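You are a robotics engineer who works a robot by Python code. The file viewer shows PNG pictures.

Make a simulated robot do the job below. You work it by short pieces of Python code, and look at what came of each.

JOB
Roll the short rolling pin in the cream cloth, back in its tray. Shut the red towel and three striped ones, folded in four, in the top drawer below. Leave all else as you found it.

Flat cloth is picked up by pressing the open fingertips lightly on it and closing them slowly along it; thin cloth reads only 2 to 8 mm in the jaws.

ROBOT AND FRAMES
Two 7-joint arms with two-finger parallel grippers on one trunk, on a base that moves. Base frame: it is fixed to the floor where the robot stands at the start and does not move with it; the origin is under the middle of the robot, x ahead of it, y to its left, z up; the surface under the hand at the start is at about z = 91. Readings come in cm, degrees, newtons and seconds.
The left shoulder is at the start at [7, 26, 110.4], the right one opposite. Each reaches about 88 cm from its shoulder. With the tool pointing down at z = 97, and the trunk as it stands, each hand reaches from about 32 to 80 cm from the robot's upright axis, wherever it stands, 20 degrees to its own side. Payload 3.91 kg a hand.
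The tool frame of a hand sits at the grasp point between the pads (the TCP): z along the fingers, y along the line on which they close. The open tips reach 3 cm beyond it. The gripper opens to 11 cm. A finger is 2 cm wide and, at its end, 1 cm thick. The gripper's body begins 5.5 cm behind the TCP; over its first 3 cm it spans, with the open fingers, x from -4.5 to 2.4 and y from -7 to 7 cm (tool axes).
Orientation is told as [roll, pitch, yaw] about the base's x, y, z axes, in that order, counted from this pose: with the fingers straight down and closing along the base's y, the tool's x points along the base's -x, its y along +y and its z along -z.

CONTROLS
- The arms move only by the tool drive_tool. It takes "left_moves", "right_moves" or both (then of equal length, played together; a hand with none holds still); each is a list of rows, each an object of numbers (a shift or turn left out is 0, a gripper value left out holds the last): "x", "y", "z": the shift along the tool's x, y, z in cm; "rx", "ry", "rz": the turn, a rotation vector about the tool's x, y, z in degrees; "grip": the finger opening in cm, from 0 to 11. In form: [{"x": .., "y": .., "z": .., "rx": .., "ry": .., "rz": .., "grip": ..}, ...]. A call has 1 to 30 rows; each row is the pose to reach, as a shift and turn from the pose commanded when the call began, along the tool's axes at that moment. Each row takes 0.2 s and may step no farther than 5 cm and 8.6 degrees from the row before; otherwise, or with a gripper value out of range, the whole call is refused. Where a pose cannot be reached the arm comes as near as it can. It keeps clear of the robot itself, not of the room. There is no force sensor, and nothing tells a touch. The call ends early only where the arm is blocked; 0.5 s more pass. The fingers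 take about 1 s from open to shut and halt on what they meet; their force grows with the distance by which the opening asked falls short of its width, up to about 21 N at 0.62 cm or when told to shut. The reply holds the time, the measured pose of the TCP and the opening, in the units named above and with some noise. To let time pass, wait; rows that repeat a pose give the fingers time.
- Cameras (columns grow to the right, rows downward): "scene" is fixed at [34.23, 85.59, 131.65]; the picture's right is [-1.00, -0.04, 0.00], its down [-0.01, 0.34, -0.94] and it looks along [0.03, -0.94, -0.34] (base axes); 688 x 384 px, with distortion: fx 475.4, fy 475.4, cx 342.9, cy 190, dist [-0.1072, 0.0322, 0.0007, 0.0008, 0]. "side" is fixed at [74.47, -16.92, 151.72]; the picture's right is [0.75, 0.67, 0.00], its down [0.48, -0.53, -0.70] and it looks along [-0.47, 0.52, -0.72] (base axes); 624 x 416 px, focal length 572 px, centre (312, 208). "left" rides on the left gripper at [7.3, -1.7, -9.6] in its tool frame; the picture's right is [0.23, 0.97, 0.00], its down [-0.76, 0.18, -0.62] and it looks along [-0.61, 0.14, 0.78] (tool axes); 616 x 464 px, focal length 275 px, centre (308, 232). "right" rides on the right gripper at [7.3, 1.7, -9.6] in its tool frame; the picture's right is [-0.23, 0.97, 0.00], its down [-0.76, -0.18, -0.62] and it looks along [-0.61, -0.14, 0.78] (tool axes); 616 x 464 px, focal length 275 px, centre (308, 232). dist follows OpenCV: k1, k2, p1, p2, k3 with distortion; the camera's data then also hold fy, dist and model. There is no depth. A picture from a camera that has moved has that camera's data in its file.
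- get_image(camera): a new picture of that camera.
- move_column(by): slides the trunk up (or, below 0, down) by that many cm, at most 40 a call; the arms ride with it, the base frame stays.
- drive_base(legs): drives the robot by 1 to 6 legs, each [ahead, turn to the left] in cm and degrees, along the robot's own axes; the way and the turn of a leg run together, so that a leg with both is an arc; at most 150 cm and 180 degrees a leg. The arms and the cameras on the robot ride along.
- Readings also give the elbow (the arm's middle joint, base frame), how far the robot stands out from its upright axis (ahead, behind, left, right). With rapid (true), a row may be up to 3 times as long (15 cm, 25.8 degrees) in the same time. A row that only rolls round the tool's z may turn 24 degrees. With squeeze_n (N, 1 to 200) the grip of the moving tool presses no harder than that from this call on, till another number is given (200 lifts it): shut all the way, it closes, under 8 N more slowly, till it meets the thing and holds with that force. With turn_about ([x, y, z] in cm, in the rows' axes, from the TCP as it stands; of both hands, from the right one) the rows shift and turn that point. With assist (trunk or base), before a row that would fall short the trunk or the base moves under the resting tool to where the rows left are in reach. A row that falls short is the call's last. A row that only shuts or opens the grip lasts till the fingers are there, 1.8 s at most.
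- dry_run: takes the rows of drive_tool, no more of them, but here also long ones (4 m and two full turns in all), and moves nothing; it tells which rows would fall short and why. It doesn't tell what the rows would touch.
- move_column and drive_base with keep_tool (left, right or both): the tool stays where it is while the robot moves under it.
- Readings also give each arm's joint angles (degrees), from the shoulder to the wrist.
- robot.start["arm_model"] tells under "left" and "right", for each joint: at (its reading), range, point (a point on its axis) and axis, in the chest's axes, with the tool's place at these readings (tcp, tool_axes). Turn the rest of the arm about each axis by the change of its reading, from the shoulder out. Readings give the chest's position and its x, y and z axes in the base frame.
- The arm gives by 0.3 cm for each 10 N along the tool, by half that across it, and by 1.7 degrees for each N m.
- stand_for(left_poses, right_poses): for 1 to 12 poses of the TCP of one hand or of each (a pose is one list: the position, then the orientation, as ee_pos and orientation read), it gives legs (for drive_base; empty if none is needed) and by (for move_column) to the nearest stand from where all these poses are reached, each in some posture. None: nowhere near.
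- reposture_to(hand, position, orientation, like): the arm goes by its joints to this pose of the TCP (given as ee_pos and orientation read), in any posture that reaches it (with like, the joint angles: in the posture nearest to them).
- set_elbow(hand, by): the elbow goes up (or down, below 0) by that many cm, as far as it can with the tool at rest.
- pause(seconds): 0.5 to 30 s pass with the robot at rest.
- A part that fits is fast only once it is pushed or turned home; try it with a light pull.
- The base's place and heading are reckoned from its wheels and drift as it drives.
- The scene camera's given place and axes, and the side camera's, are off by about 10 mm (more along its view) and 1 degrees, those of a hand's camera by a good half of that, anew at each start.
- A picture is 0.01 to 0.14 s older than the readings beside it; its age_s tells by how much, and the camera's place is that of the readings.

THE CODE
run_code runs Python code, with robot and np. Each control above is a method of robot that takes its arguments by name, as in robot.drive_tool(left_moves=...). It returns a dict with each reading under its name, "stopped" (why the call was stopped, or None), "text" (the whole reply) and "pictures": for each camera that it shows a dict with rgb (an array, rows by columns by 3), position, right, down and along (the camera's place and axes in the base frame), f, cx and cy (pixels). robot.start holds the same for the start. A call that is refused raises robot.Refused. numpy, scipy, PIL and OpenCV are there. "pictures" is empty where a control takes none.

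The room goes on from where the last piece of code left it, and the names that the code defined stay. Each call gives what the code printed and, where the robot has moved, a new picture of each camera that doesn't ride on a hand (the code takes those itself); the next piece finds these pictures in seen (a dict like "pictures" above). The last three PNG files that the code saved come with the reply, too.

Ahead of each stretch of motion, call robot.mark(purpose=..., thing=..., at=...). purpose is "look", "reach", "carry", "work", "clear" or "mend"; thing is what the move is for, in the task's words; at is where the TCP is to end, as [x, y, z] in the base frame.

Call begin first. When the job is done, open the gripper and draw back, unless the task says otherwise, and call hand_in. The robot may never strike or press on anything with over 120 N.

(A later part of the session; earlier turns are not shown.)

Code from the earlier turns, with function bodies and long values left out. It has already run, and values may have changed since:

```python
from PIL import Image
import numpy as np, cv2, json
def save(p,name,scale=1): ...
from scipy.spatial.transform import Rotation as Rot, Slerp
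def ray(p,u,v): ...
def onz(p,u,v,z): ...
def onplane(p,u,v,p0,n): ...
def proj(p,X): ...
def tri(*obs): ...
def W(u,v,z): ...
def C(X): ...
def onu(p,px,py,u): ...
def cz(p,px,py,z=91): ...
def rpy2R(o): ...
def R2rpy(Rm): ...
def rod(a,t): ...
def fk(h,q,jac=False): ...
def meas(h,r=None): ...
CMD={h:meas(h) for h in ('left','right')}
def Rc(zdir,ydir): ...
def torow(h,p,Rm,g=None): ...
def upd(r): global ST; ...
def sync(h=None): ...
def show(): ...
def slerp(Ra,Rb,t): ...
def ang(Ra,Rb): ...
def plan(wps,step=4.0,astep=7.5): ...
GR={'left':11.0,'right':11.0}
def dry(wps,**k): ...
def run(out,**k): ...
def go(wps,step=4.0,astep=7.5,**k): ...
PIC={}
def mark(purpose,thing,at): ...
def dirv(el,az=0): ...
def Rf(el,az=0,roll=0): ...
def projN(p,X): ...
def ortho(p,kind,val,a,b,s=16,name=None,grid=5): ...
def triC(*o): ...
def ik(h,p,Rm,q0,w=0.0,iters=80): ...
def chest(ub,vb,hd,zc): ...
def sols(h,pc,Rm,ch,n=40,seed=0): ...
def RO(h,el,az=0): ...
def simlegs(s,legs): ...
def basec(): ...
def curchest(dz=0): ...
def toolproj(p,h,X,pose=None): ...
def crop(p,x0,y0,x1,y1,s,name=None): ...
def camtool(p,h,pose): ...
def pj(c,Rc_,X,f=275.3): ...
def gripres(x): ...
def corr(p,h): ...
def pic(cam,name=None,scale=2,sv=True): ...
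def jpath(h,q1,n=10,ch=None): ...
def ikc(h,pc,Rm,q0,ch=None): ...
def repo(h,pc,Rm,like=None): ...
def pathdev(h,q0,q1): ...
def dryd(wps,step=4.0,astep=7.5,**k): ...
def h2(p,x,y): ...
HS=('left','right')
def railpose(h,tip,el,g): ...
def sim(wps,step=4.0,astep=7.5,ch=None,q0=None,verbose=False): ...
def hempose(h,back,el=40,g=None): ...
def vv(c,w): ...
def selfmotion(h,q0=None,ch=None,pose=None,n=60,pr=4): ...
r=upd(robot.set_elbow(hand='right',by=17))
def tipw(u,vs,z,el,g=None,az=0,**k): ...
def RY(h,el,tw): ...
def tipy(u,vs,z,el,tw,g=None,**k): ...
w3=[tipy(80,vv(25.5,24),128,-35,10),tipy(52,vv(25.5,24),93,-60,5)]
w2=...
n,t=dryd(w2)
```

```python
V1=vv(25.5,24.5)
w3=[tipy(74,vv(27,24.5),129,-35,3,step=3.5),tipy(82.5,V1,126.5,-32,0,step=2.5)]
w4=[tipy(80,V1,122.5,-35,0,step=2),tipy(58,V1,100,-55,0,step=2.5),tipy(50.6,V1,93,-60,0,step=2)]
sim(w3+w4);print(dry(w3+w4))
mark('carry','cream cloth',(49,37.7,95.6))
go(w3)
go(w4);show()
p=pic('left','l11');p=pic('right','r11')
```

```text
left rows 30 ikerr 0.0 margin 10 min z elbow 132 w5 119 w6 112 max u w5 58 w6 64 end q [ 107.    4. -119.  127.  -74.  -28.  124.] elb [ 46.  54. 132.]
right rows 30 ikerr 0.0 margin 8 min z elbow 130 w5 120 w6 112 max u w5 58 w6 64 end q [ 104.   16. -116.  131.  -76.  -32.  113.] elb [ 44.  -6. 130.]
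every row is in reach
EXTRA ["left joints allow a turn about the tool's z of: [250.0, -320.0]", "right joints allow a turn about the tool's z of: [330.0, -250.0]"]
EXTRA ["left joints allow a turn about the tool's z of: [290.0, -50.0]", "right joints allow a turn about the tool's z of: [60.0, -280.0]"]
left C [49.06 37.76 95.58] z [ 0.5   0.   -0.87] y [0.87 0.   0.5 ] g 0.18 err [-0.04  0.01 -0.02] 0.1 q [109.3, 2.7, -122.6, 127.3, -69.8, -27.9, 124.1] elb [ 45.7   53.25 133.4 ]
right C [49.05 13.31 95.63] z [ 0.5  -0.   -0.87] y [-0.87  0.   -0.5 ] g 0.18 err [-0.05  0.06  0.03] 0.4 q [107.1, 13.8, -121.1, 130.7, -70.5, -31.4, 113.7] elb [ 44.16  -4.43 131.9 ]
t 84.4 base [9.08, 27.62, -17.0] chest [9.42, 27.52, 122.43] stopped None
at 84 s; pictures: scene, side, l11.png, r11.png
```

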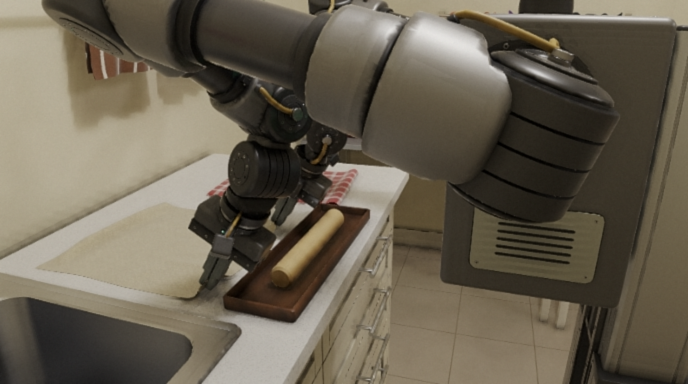

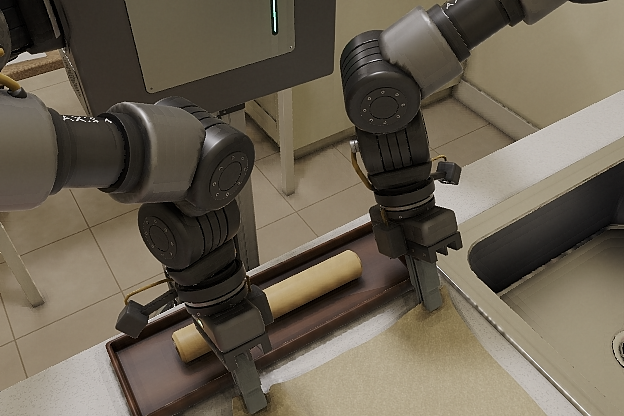

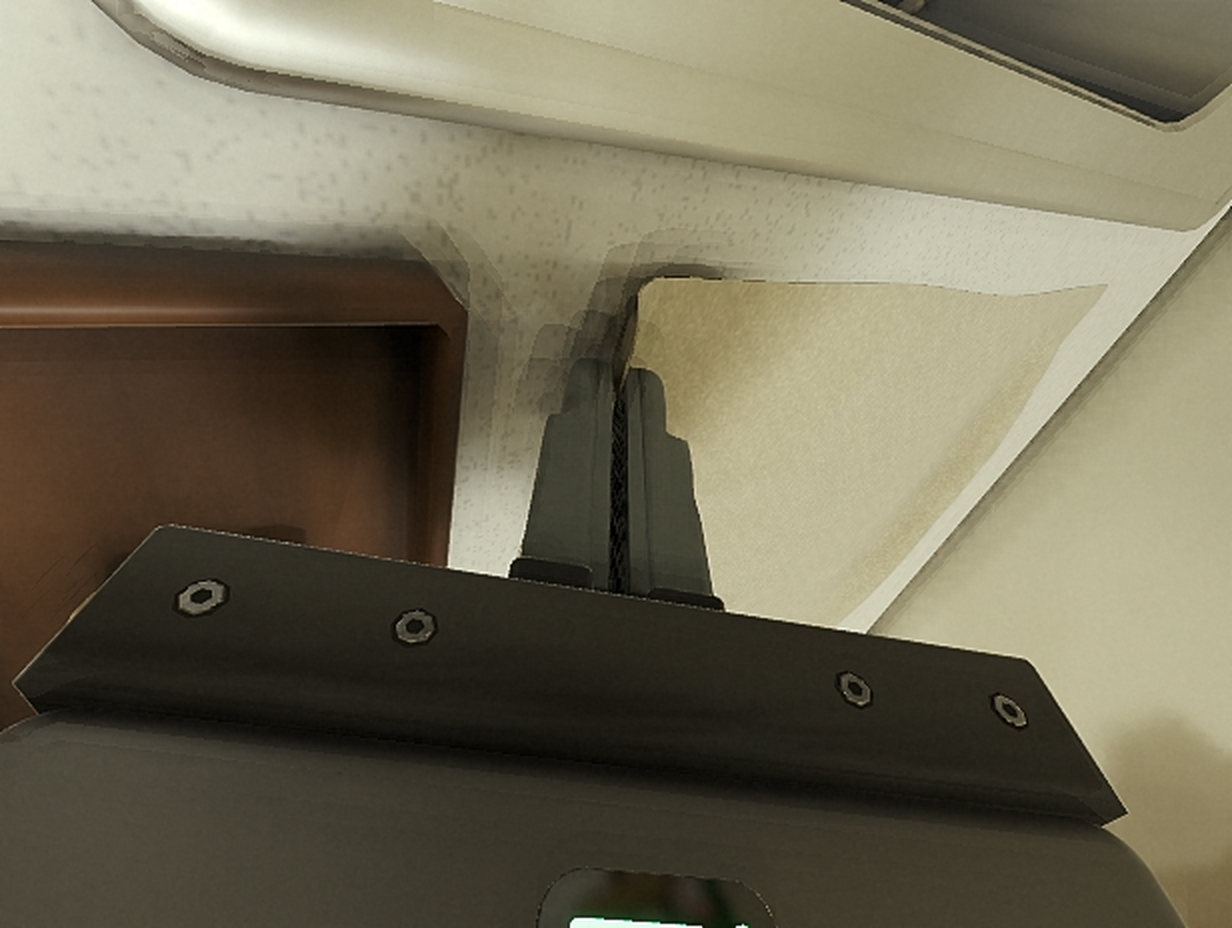

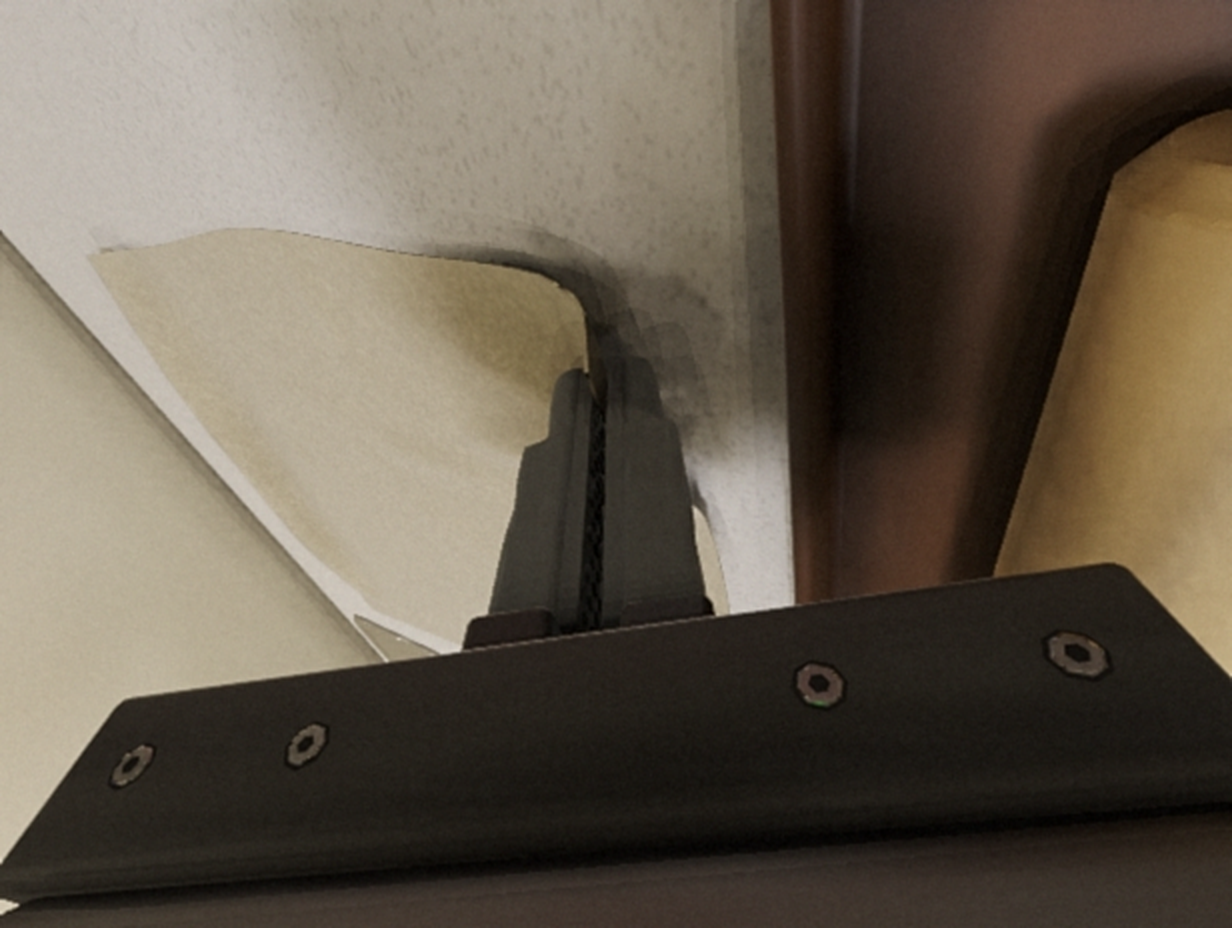

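```python
import builtins
def run(out,**k):
    hs=list(out);n=len(out[hs[0]]);i=0
    while i<n:
        m=n-i if n-i<=30 else int(np.ceil((n-i)/np.ceil((n-i)/30)))
        r=upd(robot.drive_tool(**{h+'_moves':[torow(h,*a) for a in out[h][i:i+m]] for h in hs},**k))
        for h in hs:
            CMD[h]=out[h][i+m-1][:2]
            for a in out[h][i:i+m]:
                if a[2] is not None: GR[h]=a[2]
        i+=m
        extra=[l for l in r['text'].split('\n') if l.split(':')[0] not in robot.start and 'joints allow' not in l]
        if extra: print('EXTRA',extra)
        if r['stopped'] or any('short' in l for l in extra):
            print('STOPPED',r['stopped']);print(r['text']);sync();return False
    return True
w=[{h:(None,None,2.5) for h in HS},tipy(49,V1,96.5,-60,0,g=3,step=1.5),dict(left=((50,44,106),RO('left',-90),4),right=((40,20.5,105),RO('right',-90),7))]
sim(w);print(dry(w))
mark('clear','cream cloth',(47.5,37.7,99));go(w[:2])
mark('reach','short rolling pin',(40,20.5,105));go(w[2:]);show()
l12=pic('left','l12');r12=pic('right','r12')
```

```text
left rows 8 ikerr 0.0 margin 12 min z elbow 133 w5 119 w6 112 max u w5 47 w6 50 end q [ 121.   22. -115.  113.  -67.   21.   91.] elb [ 41.  65. 140.]
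right rows 8 ikerr 0.0 margin 8 min z elbow 132 w5 120 w6 112 max u w5 40 w6 40 end q [ 119.   11. -106.  127.  -65.   17.  115.] elb [ 41.  -2. 140.]
every row is in reach
left C [ 50.    44.03 106.  ] z [-0.  0. -1.] y [ 1. -0. -0.] g 4.0 err [0.   0.03 0.  ] 0.3 q [120.9, 21.4, -115.7, 113.2, -66.5, 21.3, 90.9] elb [ 41.43  65.35 139.8 ]
right C [ 39.98  20.64 105.08] z [-0.  0. -1.] y [-1.    0.01  0.  ] g 6.96 err [-0.02  0.14  0.08] 0.4 q [119.2, 10.5, -105.6, 126.6, -64.7, 17.4, 114.9] elb [ 41.38  -1.88 140.  ]
t 88.4 base [9.08, 27.62, -17.0] chest [9.42, 27.54, 122.35] stopped None
at 88 s; pictures: scene, side, l12.png, r12.png
```

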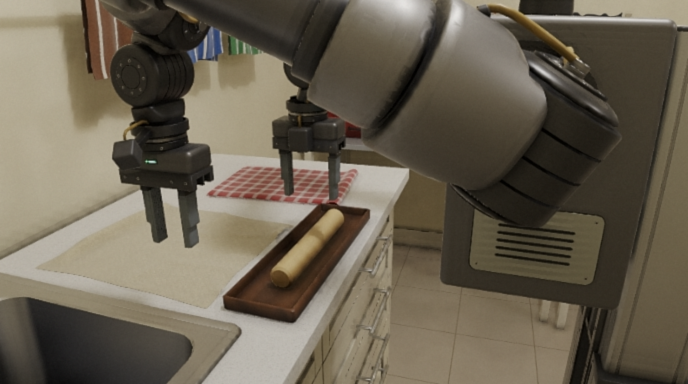

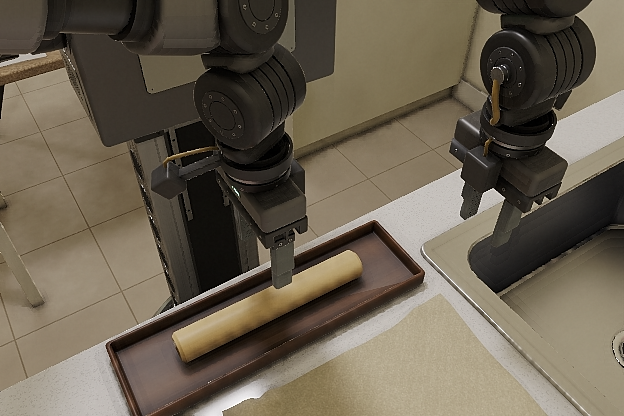

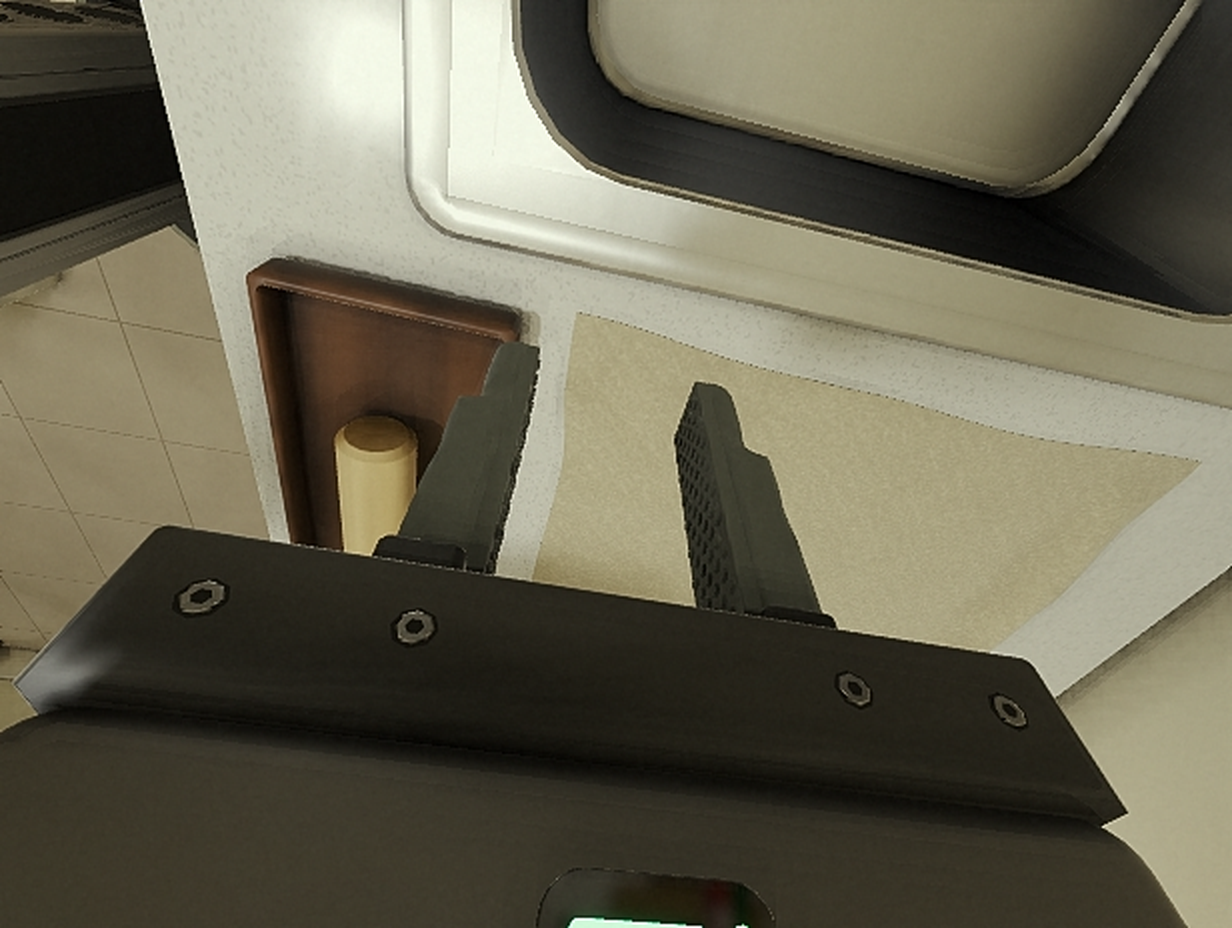

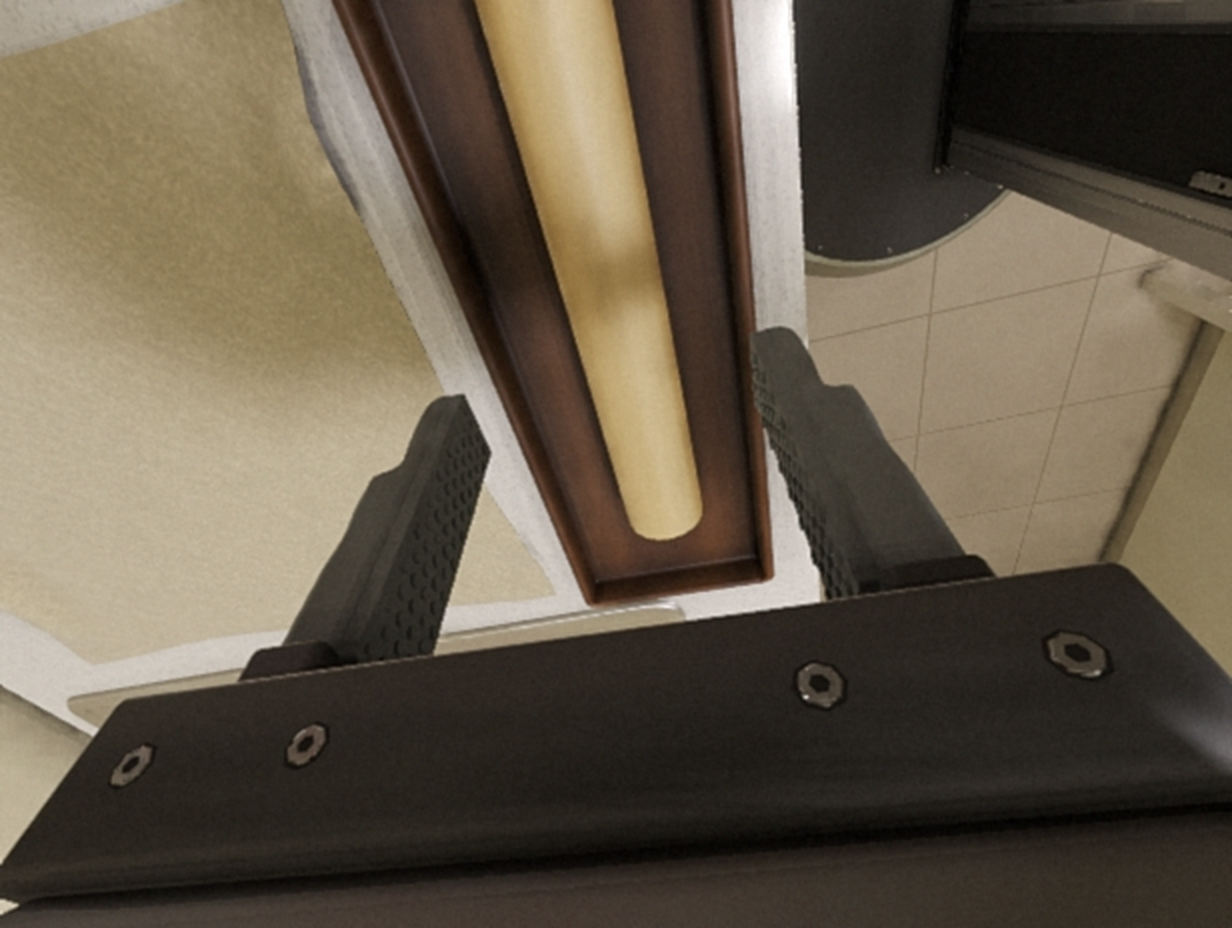

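```python
print('cloth near left',triC(h2(l12,578,313),h2(r12,555,595)))
print('cloth far left',triC(h2(l12,1200,462),h2(r12,93,664)))
print('tray near left top',triC(h2(l12,251,281),h2(r12,772,578)))
print('tray far left top',triC(h2(l12,520,338),h2(r12,589,603)))
for z in(15,20,25,30): print(z,[np.round(np.linalg.norm((onz(*h2(r12,*a),z)-[9.08,27.62,0])[:2]),1) for a in((808,272),(860,277),(930,257),(1010,193))])
for z in (93.3,93.6):
    print('pin edges',[cz(*h2(r12,*a),z) for a in((477,2),(612,2),(548,245),(655,225),(627,520),(701,505))])
print('pin left face centre',cz(*h2(l12,376,433),93.5),cz(*h2(PIC['r2'],367,92),93.5),cz(*h2(PIC['r2'],732,15),93.5))
a=ortho(l12,'top',91.1,(0,50),(30,92),14);b=ortho(r12,'top',91.1,(0,50),(30,92),14)
Image.fromarray(np.hstack([a,b])).save('a.png')
ortho(seen['scene'],'top',91.1,(0,50),(30,92),14,'b');
```

```text
cloth near left (array([48.74, 41.04, 91.23]), [0.15, 0.15])
cloth far left (array([83.98, 40.63, 91.35]), [0.03, 0.03])
tray near left top (array([35.18, 40.03, 93.2 ]), [0.15, 0.15])
tray far left top (array([46.27, 40.09, 93.  ]), [0.29, 0.29])
15 [np.float64(28.8), np.float64(29.9), np.float64(30.8), np.float64(30.5)]
20 [np.float64(27.4), np.float64(27.8), np.float64(28.0), np.float64(27.1)]
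25 [np.float64(26.1), np.float64(25.8), np.float64(25.2), np.float64(23.7)]
30 [np.float64(25.1), np.float64(24.0), np.float64(22.5), np.float64(20.4)]
pin edges [array([41.79, 12.32, 93.3 ]), array([38.02, 13.22, 93.3 ]), array([41.88, 19.26, 93.3 ]), array([37.97, 19.48, 93.3 ]), array([42.14, 33.53, 93.3 ]), array([38.24, 33.37, 93.3 ])]
pin edges [array([41.74, 12.34, 93.6 ]), array([38.03, 13.22, 93.6 ]), array([41.82, 19.18, 93.6 ]), array([37.97, 19.4 , 93.6 ]), array([42.08, 33.24, 93.6 ]), array([38.23, 33.09, 93.6 ])]
pin left face centre [40.29 33.52 93.5 ] [39.51  8.03 93.5 ] [41.67 33.58 93.5 ]
at 88 s; pictures: a.png, b.png
```

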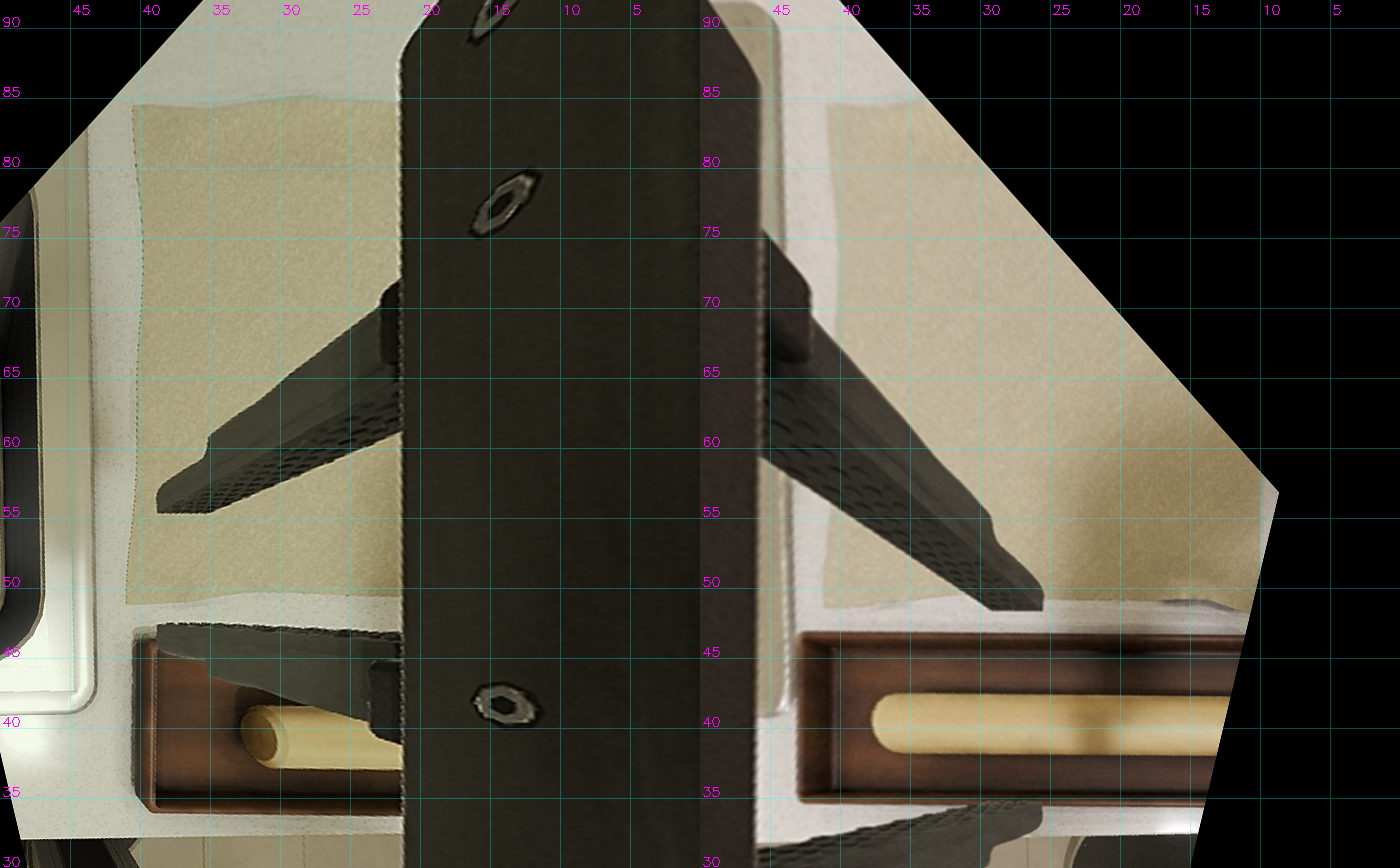

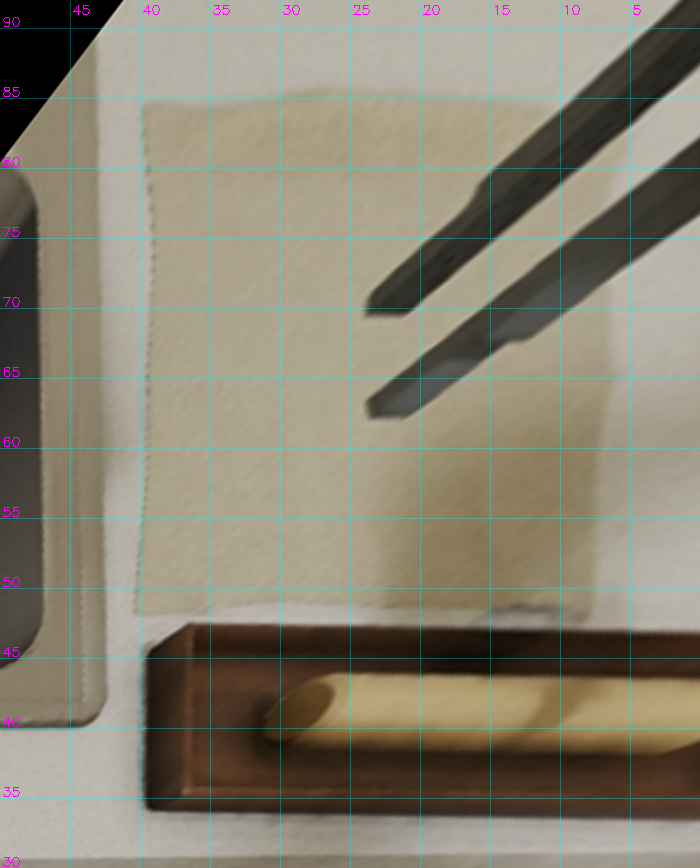

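```python
Rr=RO('right',-90,-0.8)
mark('reach','short rolling pin',(39.95,20.8,95.2))
go([dict(right=((39.95,20.8,95.2),Rr,6),step=2.5),dict(right=(None,None,0))]);show()
```

```text
left C [ 49.99  44.01 106.  ] z [-0.  0. -1.] y [ 1. -0. -0.] g 4.0 err [-0.01  0.01  0.  ] 0.3 q [121.1, 21.4, -115.7, 113.2, -66.5, 21.4, 90.9] elb [ 41.34  65.32 139.8 ]
right C [39.91 20.96 95.23] z [-0.  0. -1.] y [-1.    0.01  0.  ] g 3.77 err [-0.04  0.16  0.03] 0.1 q [107.3, 6.7, -113.3, 124.6, -63.0, 2.7, 114.4] elb [ 44.58   0.45 132.3 ]
t 90.3 base [9.08, 27.62, -17.0] chest [9.4, 27.54, 122.24] stopped None
at 90 s; pictures: scene, side
```

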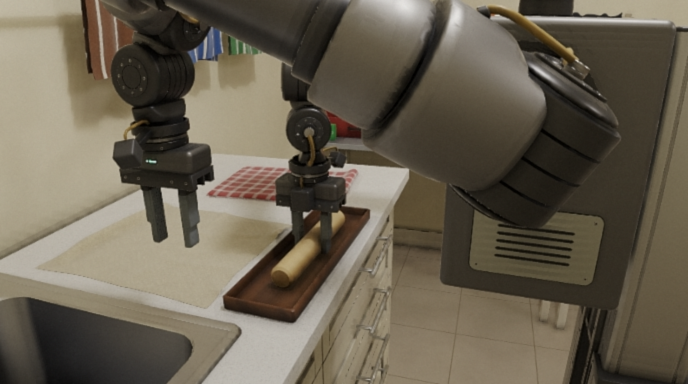

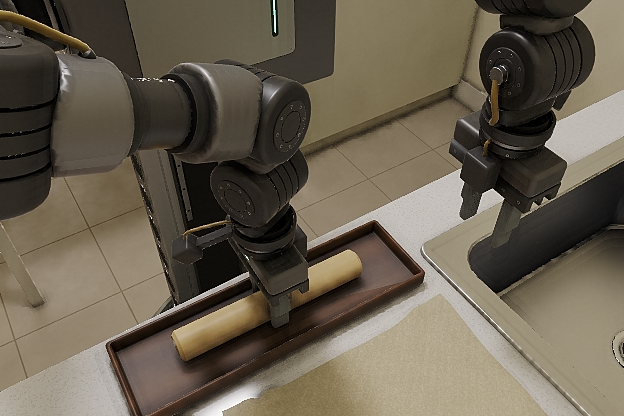

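```python
Rr=RO('right',-90,0)
w=[dict(right=((40.5,21,99.5),None,None),step=2.2),dict(right=((58,25.2,99.5),Rr,None),step=3.6),dict(right=((60.7,25.7,97),Rr,None),step=2),dict(right=((60.7,25.7,94.95),Rr,None),step=0.8)]
sim(w);print(dry(w))
mark('carry','short rolling pin',(60.7,25.7,94.95))
go(w);show()
l13=pic('left','l13');r13=pic('right','r13')
```

```text
right rows 12 ikerr 0.0 margin 17 min z elbow 130 w5 121 w6 114 max u w5 57 w6 61 end q [ 104.   -6. -124.   68.  -61.   26.   75.] elb [ 45.   9. 130.]
every row is in reach
left C [ 50.04  44.03 105.97] z [-0.  0. -1.] y [ 1. -0. -0.] g 4.0 err [ 0.04  0.03 -0.03] 0.3 q [121.0, 21.4, -115.7, 113.2, -66.5, 21.3, 90.9] elb [ 41.43  65.35 139.8 ]
right C [60.71 25.82 94.9 ] z [-0.  0. -1.] y [-1.  0.  0.] g 3.77 err [ 0.01  0.12 -0.05] 0.3 q [103.8, -6.6, -123.8, 67.6, -61.5, 25.9, 75.4] elb [ 44.96   8.86 129.6 ]
t 93.2 base [9.08, 27.62, -17.0] chest [9.47, 27.55, 122.33] stopped None
at 93 s; pictures: scene, side, l13.png, r13.png
```

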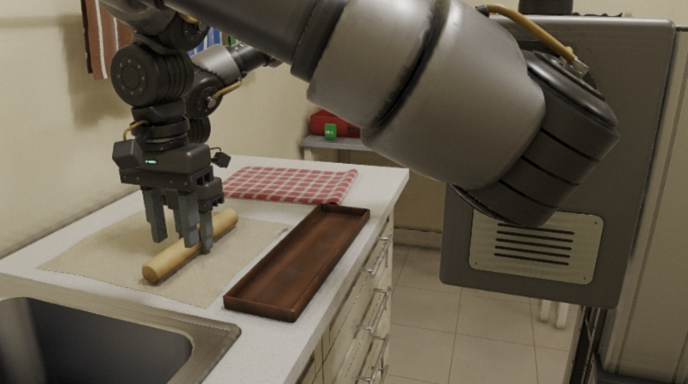

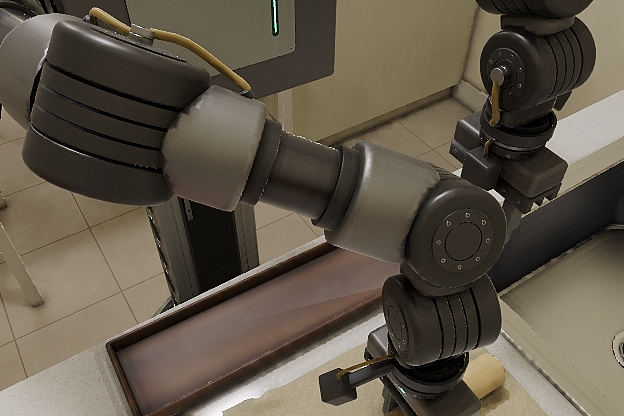

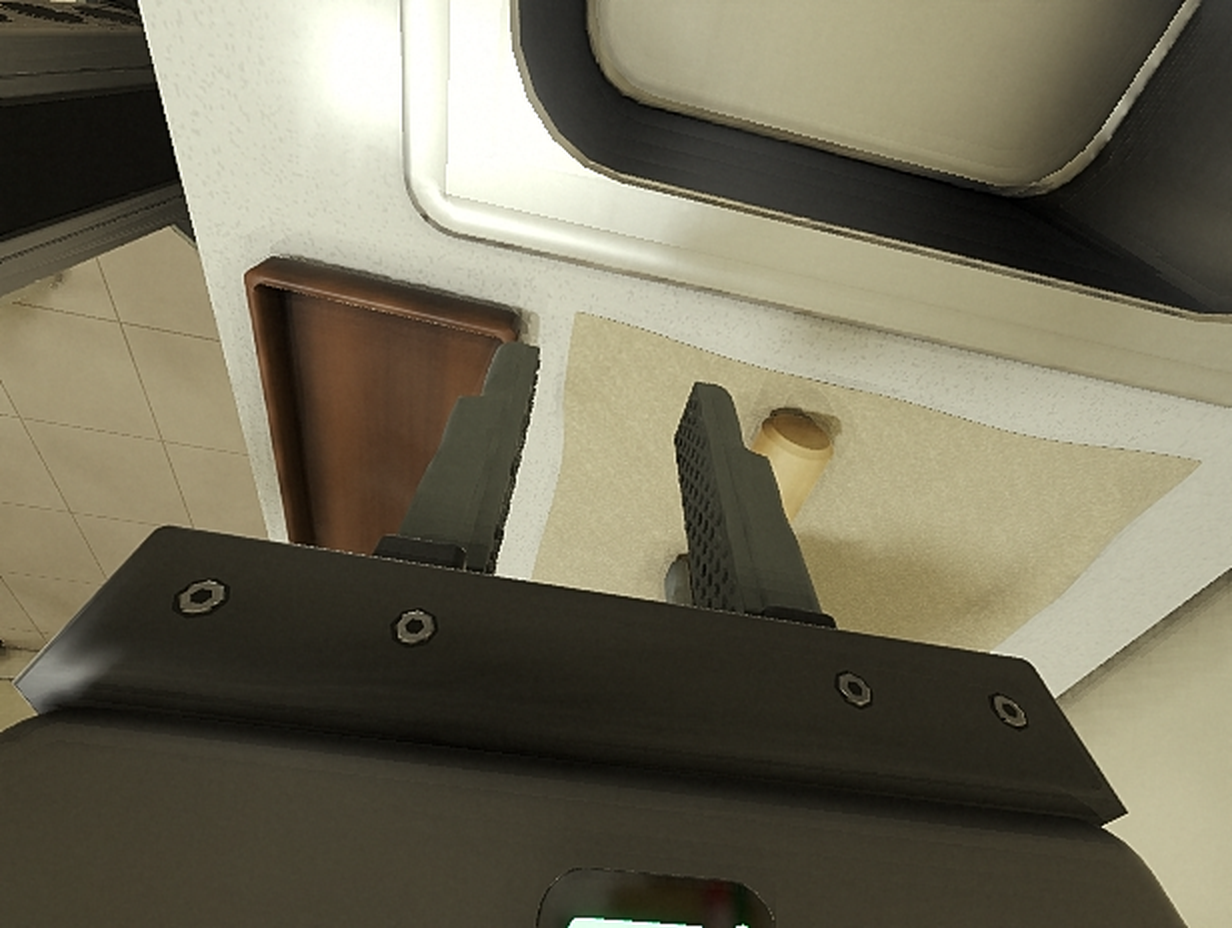

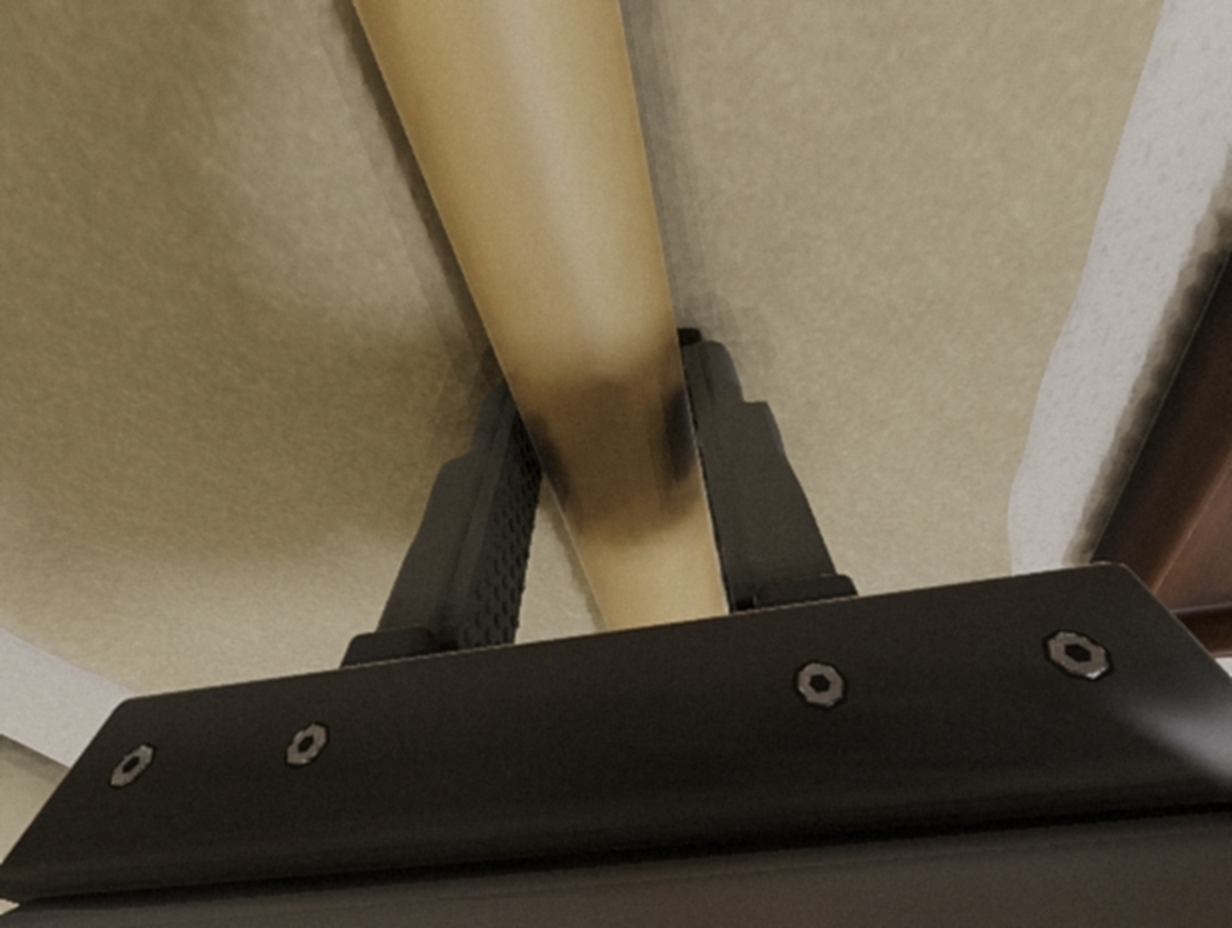

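```python
mark('clear','short rolling pin',(60.7,25.7,99.5))
w=[dict(right=(None,None,5.2)),dict(right=((60.5,25.4,99.3),None,None),step=2.2)]
go(w)
VH=vv(25.7,19.5)
w=[dict(left=((51.3,VH['left'],97.5),RO('left',-90),3.6),right=((51.0,VH['right'],97.5),RO('right',-90),3.6),step=3)]
sim(w);print(dry(w))
mark('reach','cream cloth',(51.3,35.4,94.1))
go(w);show()
l14=pic('left','l14');r14=pic('right','r14')
a=ortho(l14,'top',91.2,(22,46),(42,72),28,grid=2);b=ortho(r14,'top',91.2,(5,29),(42,72),28,grid=2)
Image.fromarray(np.hstack([a,b])).save('a.png')
```

```text
left rows 5 ikerr 0.0 margin 19 min z elbow 134 w5 124 w6 117 max u w5 49 w6 51 end q [ 110.    8. -117.  103.  -62.   14.   95.] elb [ 46.  57. 134.]
right rows 5 ikerr 0.0 margin 20 min z elbow 133 w5 124 w6 117 max u w5 56 w6 59 end q [ 109.   14. -117.  106.  -64.   12.   88.] elb [ 44.  -5. 133.]
every row is in reach
left C [51.3  35.46 97.42] z [ 0. -0. -1.] y [ 1. -0.  0.] g 3.55 err [-0.    0.01 -0.08] 0.1 q [109.5, 8.0, -117.1, 102.7, -62.3, 13.6, 94.7] elb [ 45.62  56.55 133.7 ]
right C [50.92 16.05 97.48] z [-0.01  0.   -1.  ] y [-1.    0.01  0.01] g 3.59 err [-0.08  0.1  -0.02] 0.5 q [109.7, 14.2, -117.8, 106.0, -63.0, 12.8, 89.0] elb [ 43.58  -4.59 133.6 ]
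t 96.5 base [9.08, 27.62, -17.0] chest [9.42, 27.55, 122.36] stopped None
at 97 s; pictures: scene, side, l14.png, r14.png, a.png
```

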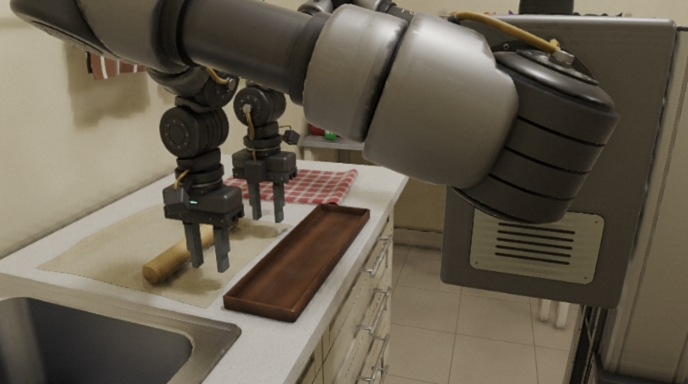

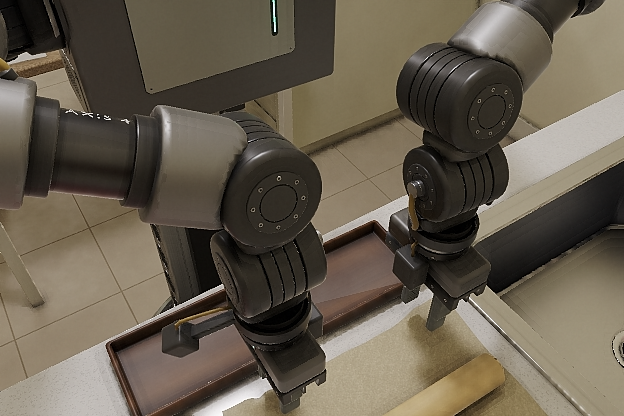

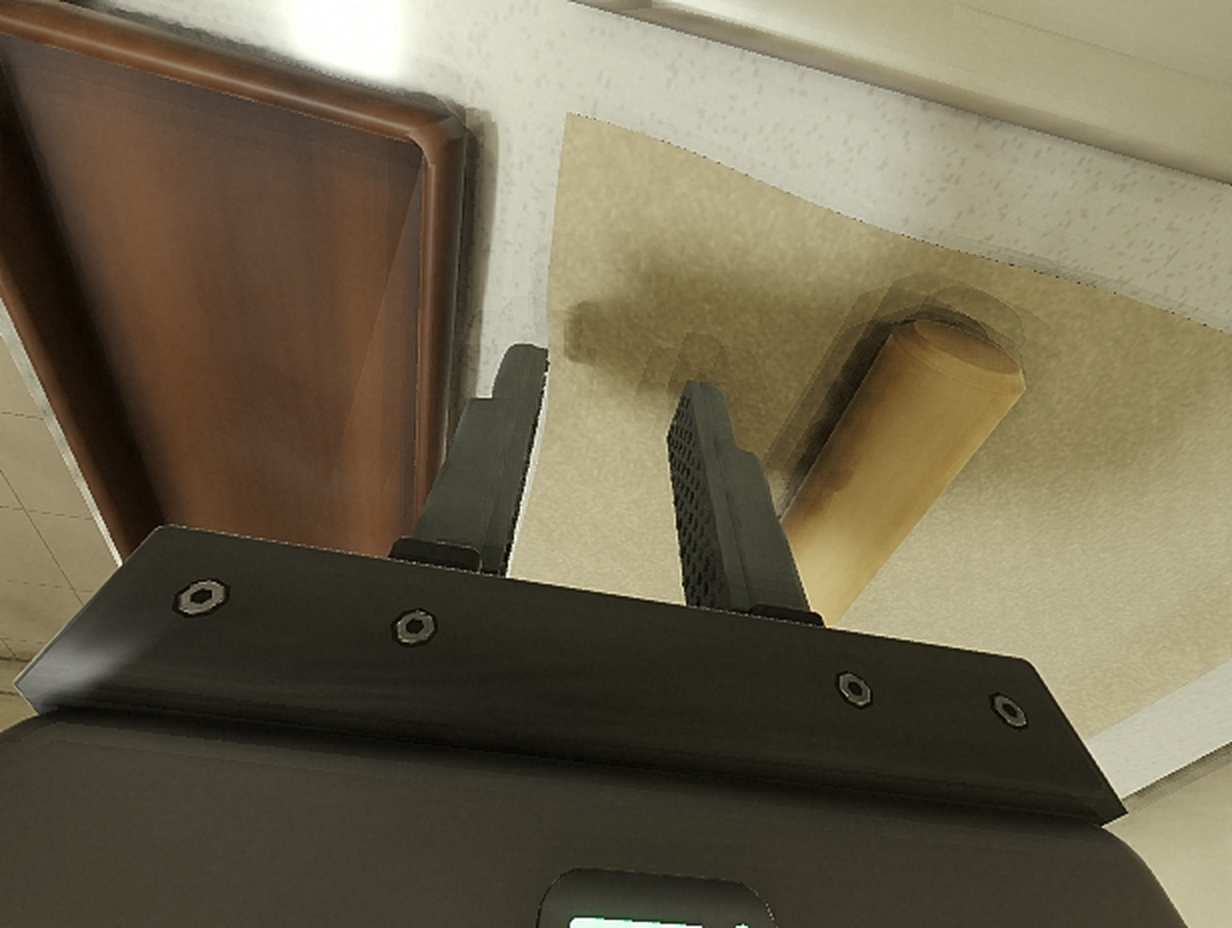

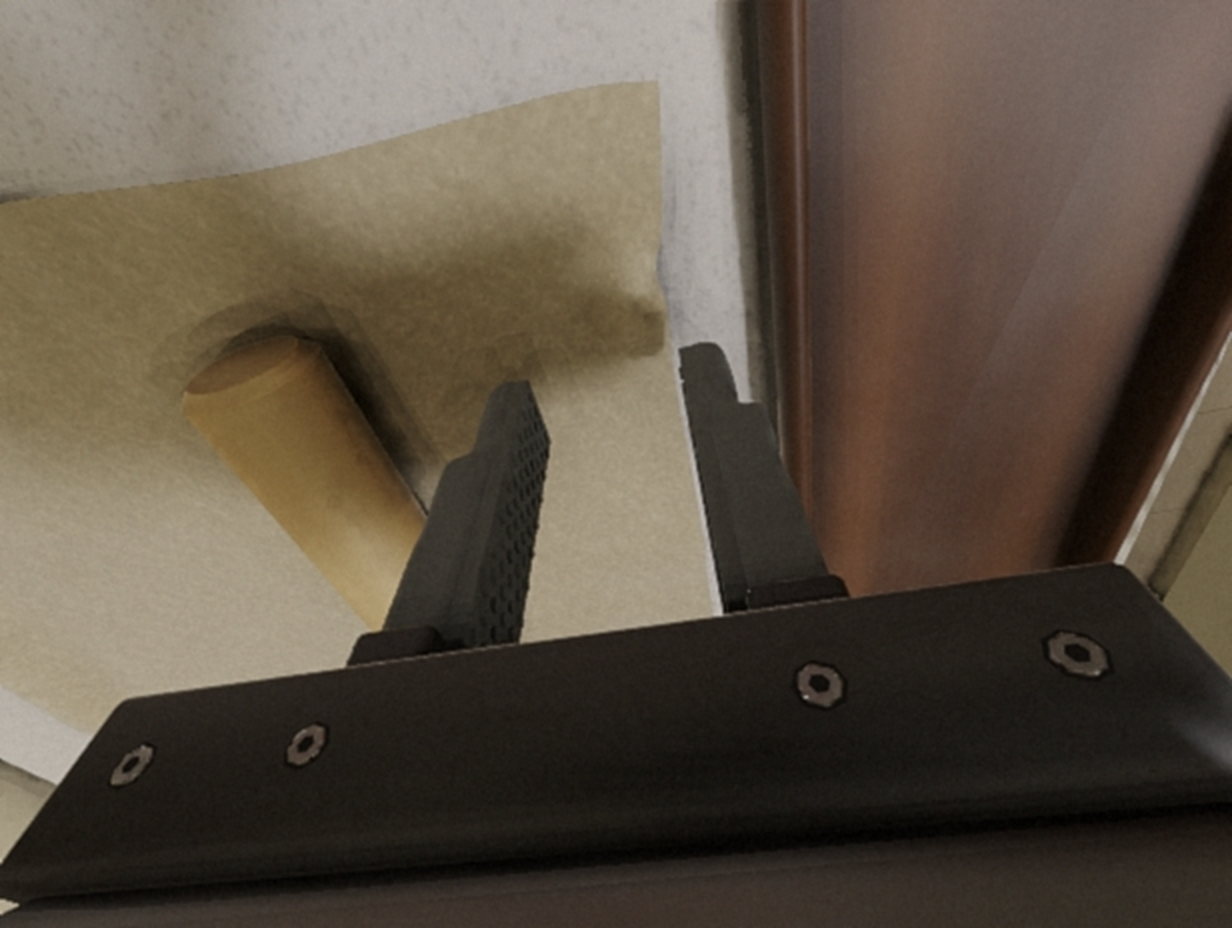

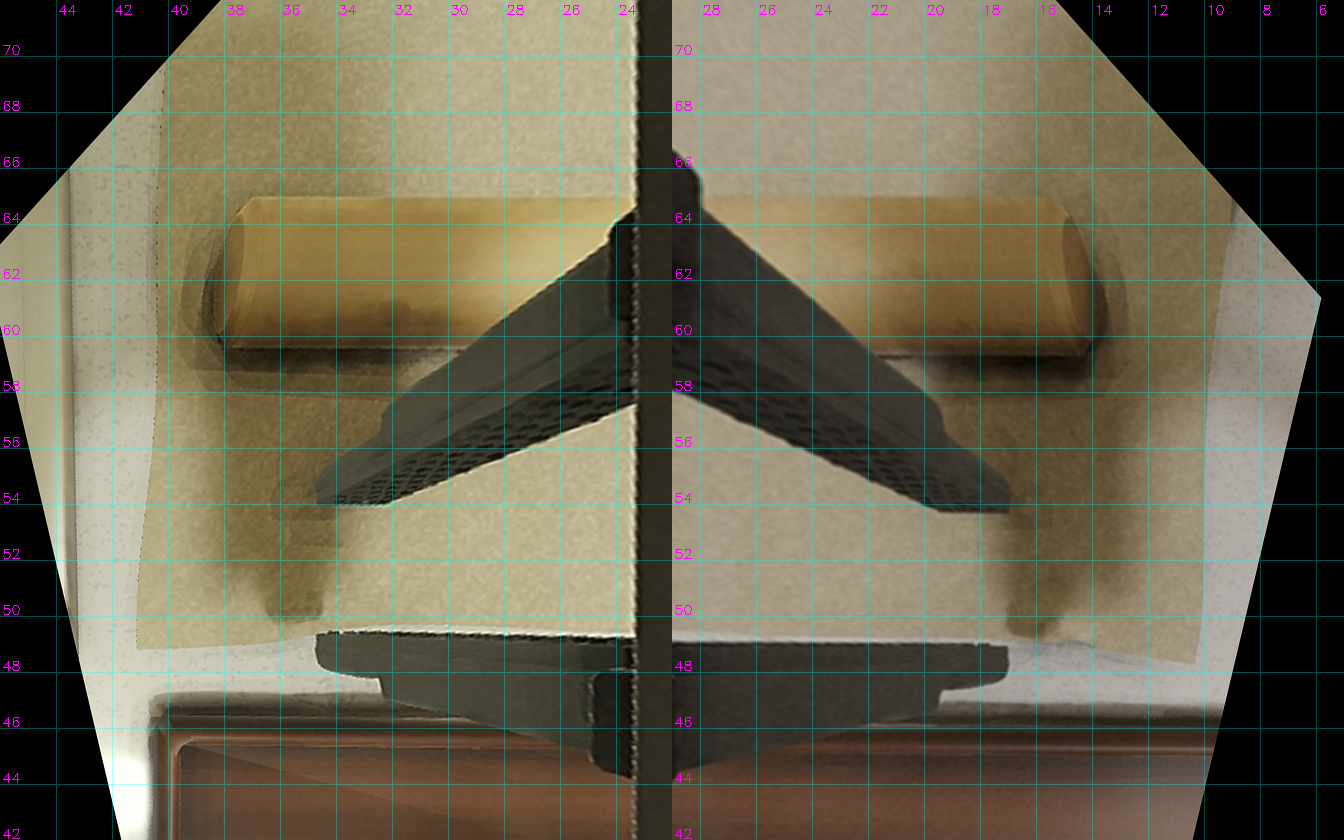

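```python
w=[dict(left=((51.5,VH['left'],94.8),None,3.2),right=((51.4,VH['right'],94.8),None,3.2),step=1.5),dict(left=((51.5,VH['left'],93.95),None,None),right=((51.4,VH['right'],93.95),None,None),step=0.45)]
go(w);show()
```

```text
left C [51.49 35.47 94.17] z [ 0. -0. -1.] y [ 1. -0.  0.] g 3.15 err [-0.01  0.02  0.22] 0.2 q [105.8, 7.4, -118.7, 100.9, -61.1, 10.4, 93.5] elb [ 46.24  56.2  131.2 ]
right C [51.34 16.06 94.14] z [-0.01  0.   -1.  ] y [-1.    0.01  0.01] g 3.18 err [-0.06  0.11  0.19] 0.5 q [106.5, 13.0, -120.5, 103.7, -60.3, 10.0, 87.7] elb [ 44.35  -3.97 131.5 ]
t 97.6 base [9.08, 27.62, -17.0] chest [9.33, 27.56, 122.34] stopped None
at 98 s; pictures: scene, side
```

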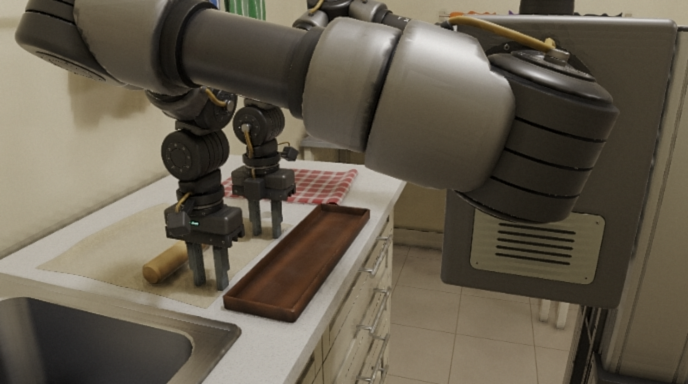

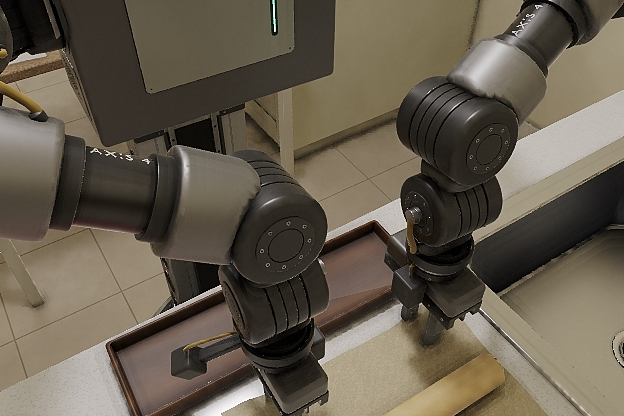

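```python
w=[dict(left=((52.9,VH['left'],94.0),None,0),right=((52.8,VH['right'],94.0),None,0),n=7),dict(left=(None,None,None),right=(None,None,None),n=2)]
go(w);show()
l15=pic('left','l15');r15=pic('right','r15')
```

```text
left C [52.86 35.45 94.16] z [-0. -0. -1.] y [ 1.  0. -0.] g 0.22 err [-0.04  0.    0.16] 0.2 q [105.5, 7.0, -119.1, 97.4, -61.2, 12.0, 90.9] elb [ 46.32  55.91 131.  ]
right C [52.69 16.06 94.14] z [-0.01  0.   -1.  ] y [-1.    0.01  0.01] g 0.22 err [-0.11  0.11  0.14] 0.5 q [106.3, 12.5, -120.8, 100.4, -60.4, 11.3, 85.3] elb [ 44.46  -3.62 131.3 ]
t 99.5 base [9.08, 27.62, -17.0] chest [9.33, 27.55, 122.32] stopped None
at 100 s; pictures: scene, side, l15.png, r15.png
```

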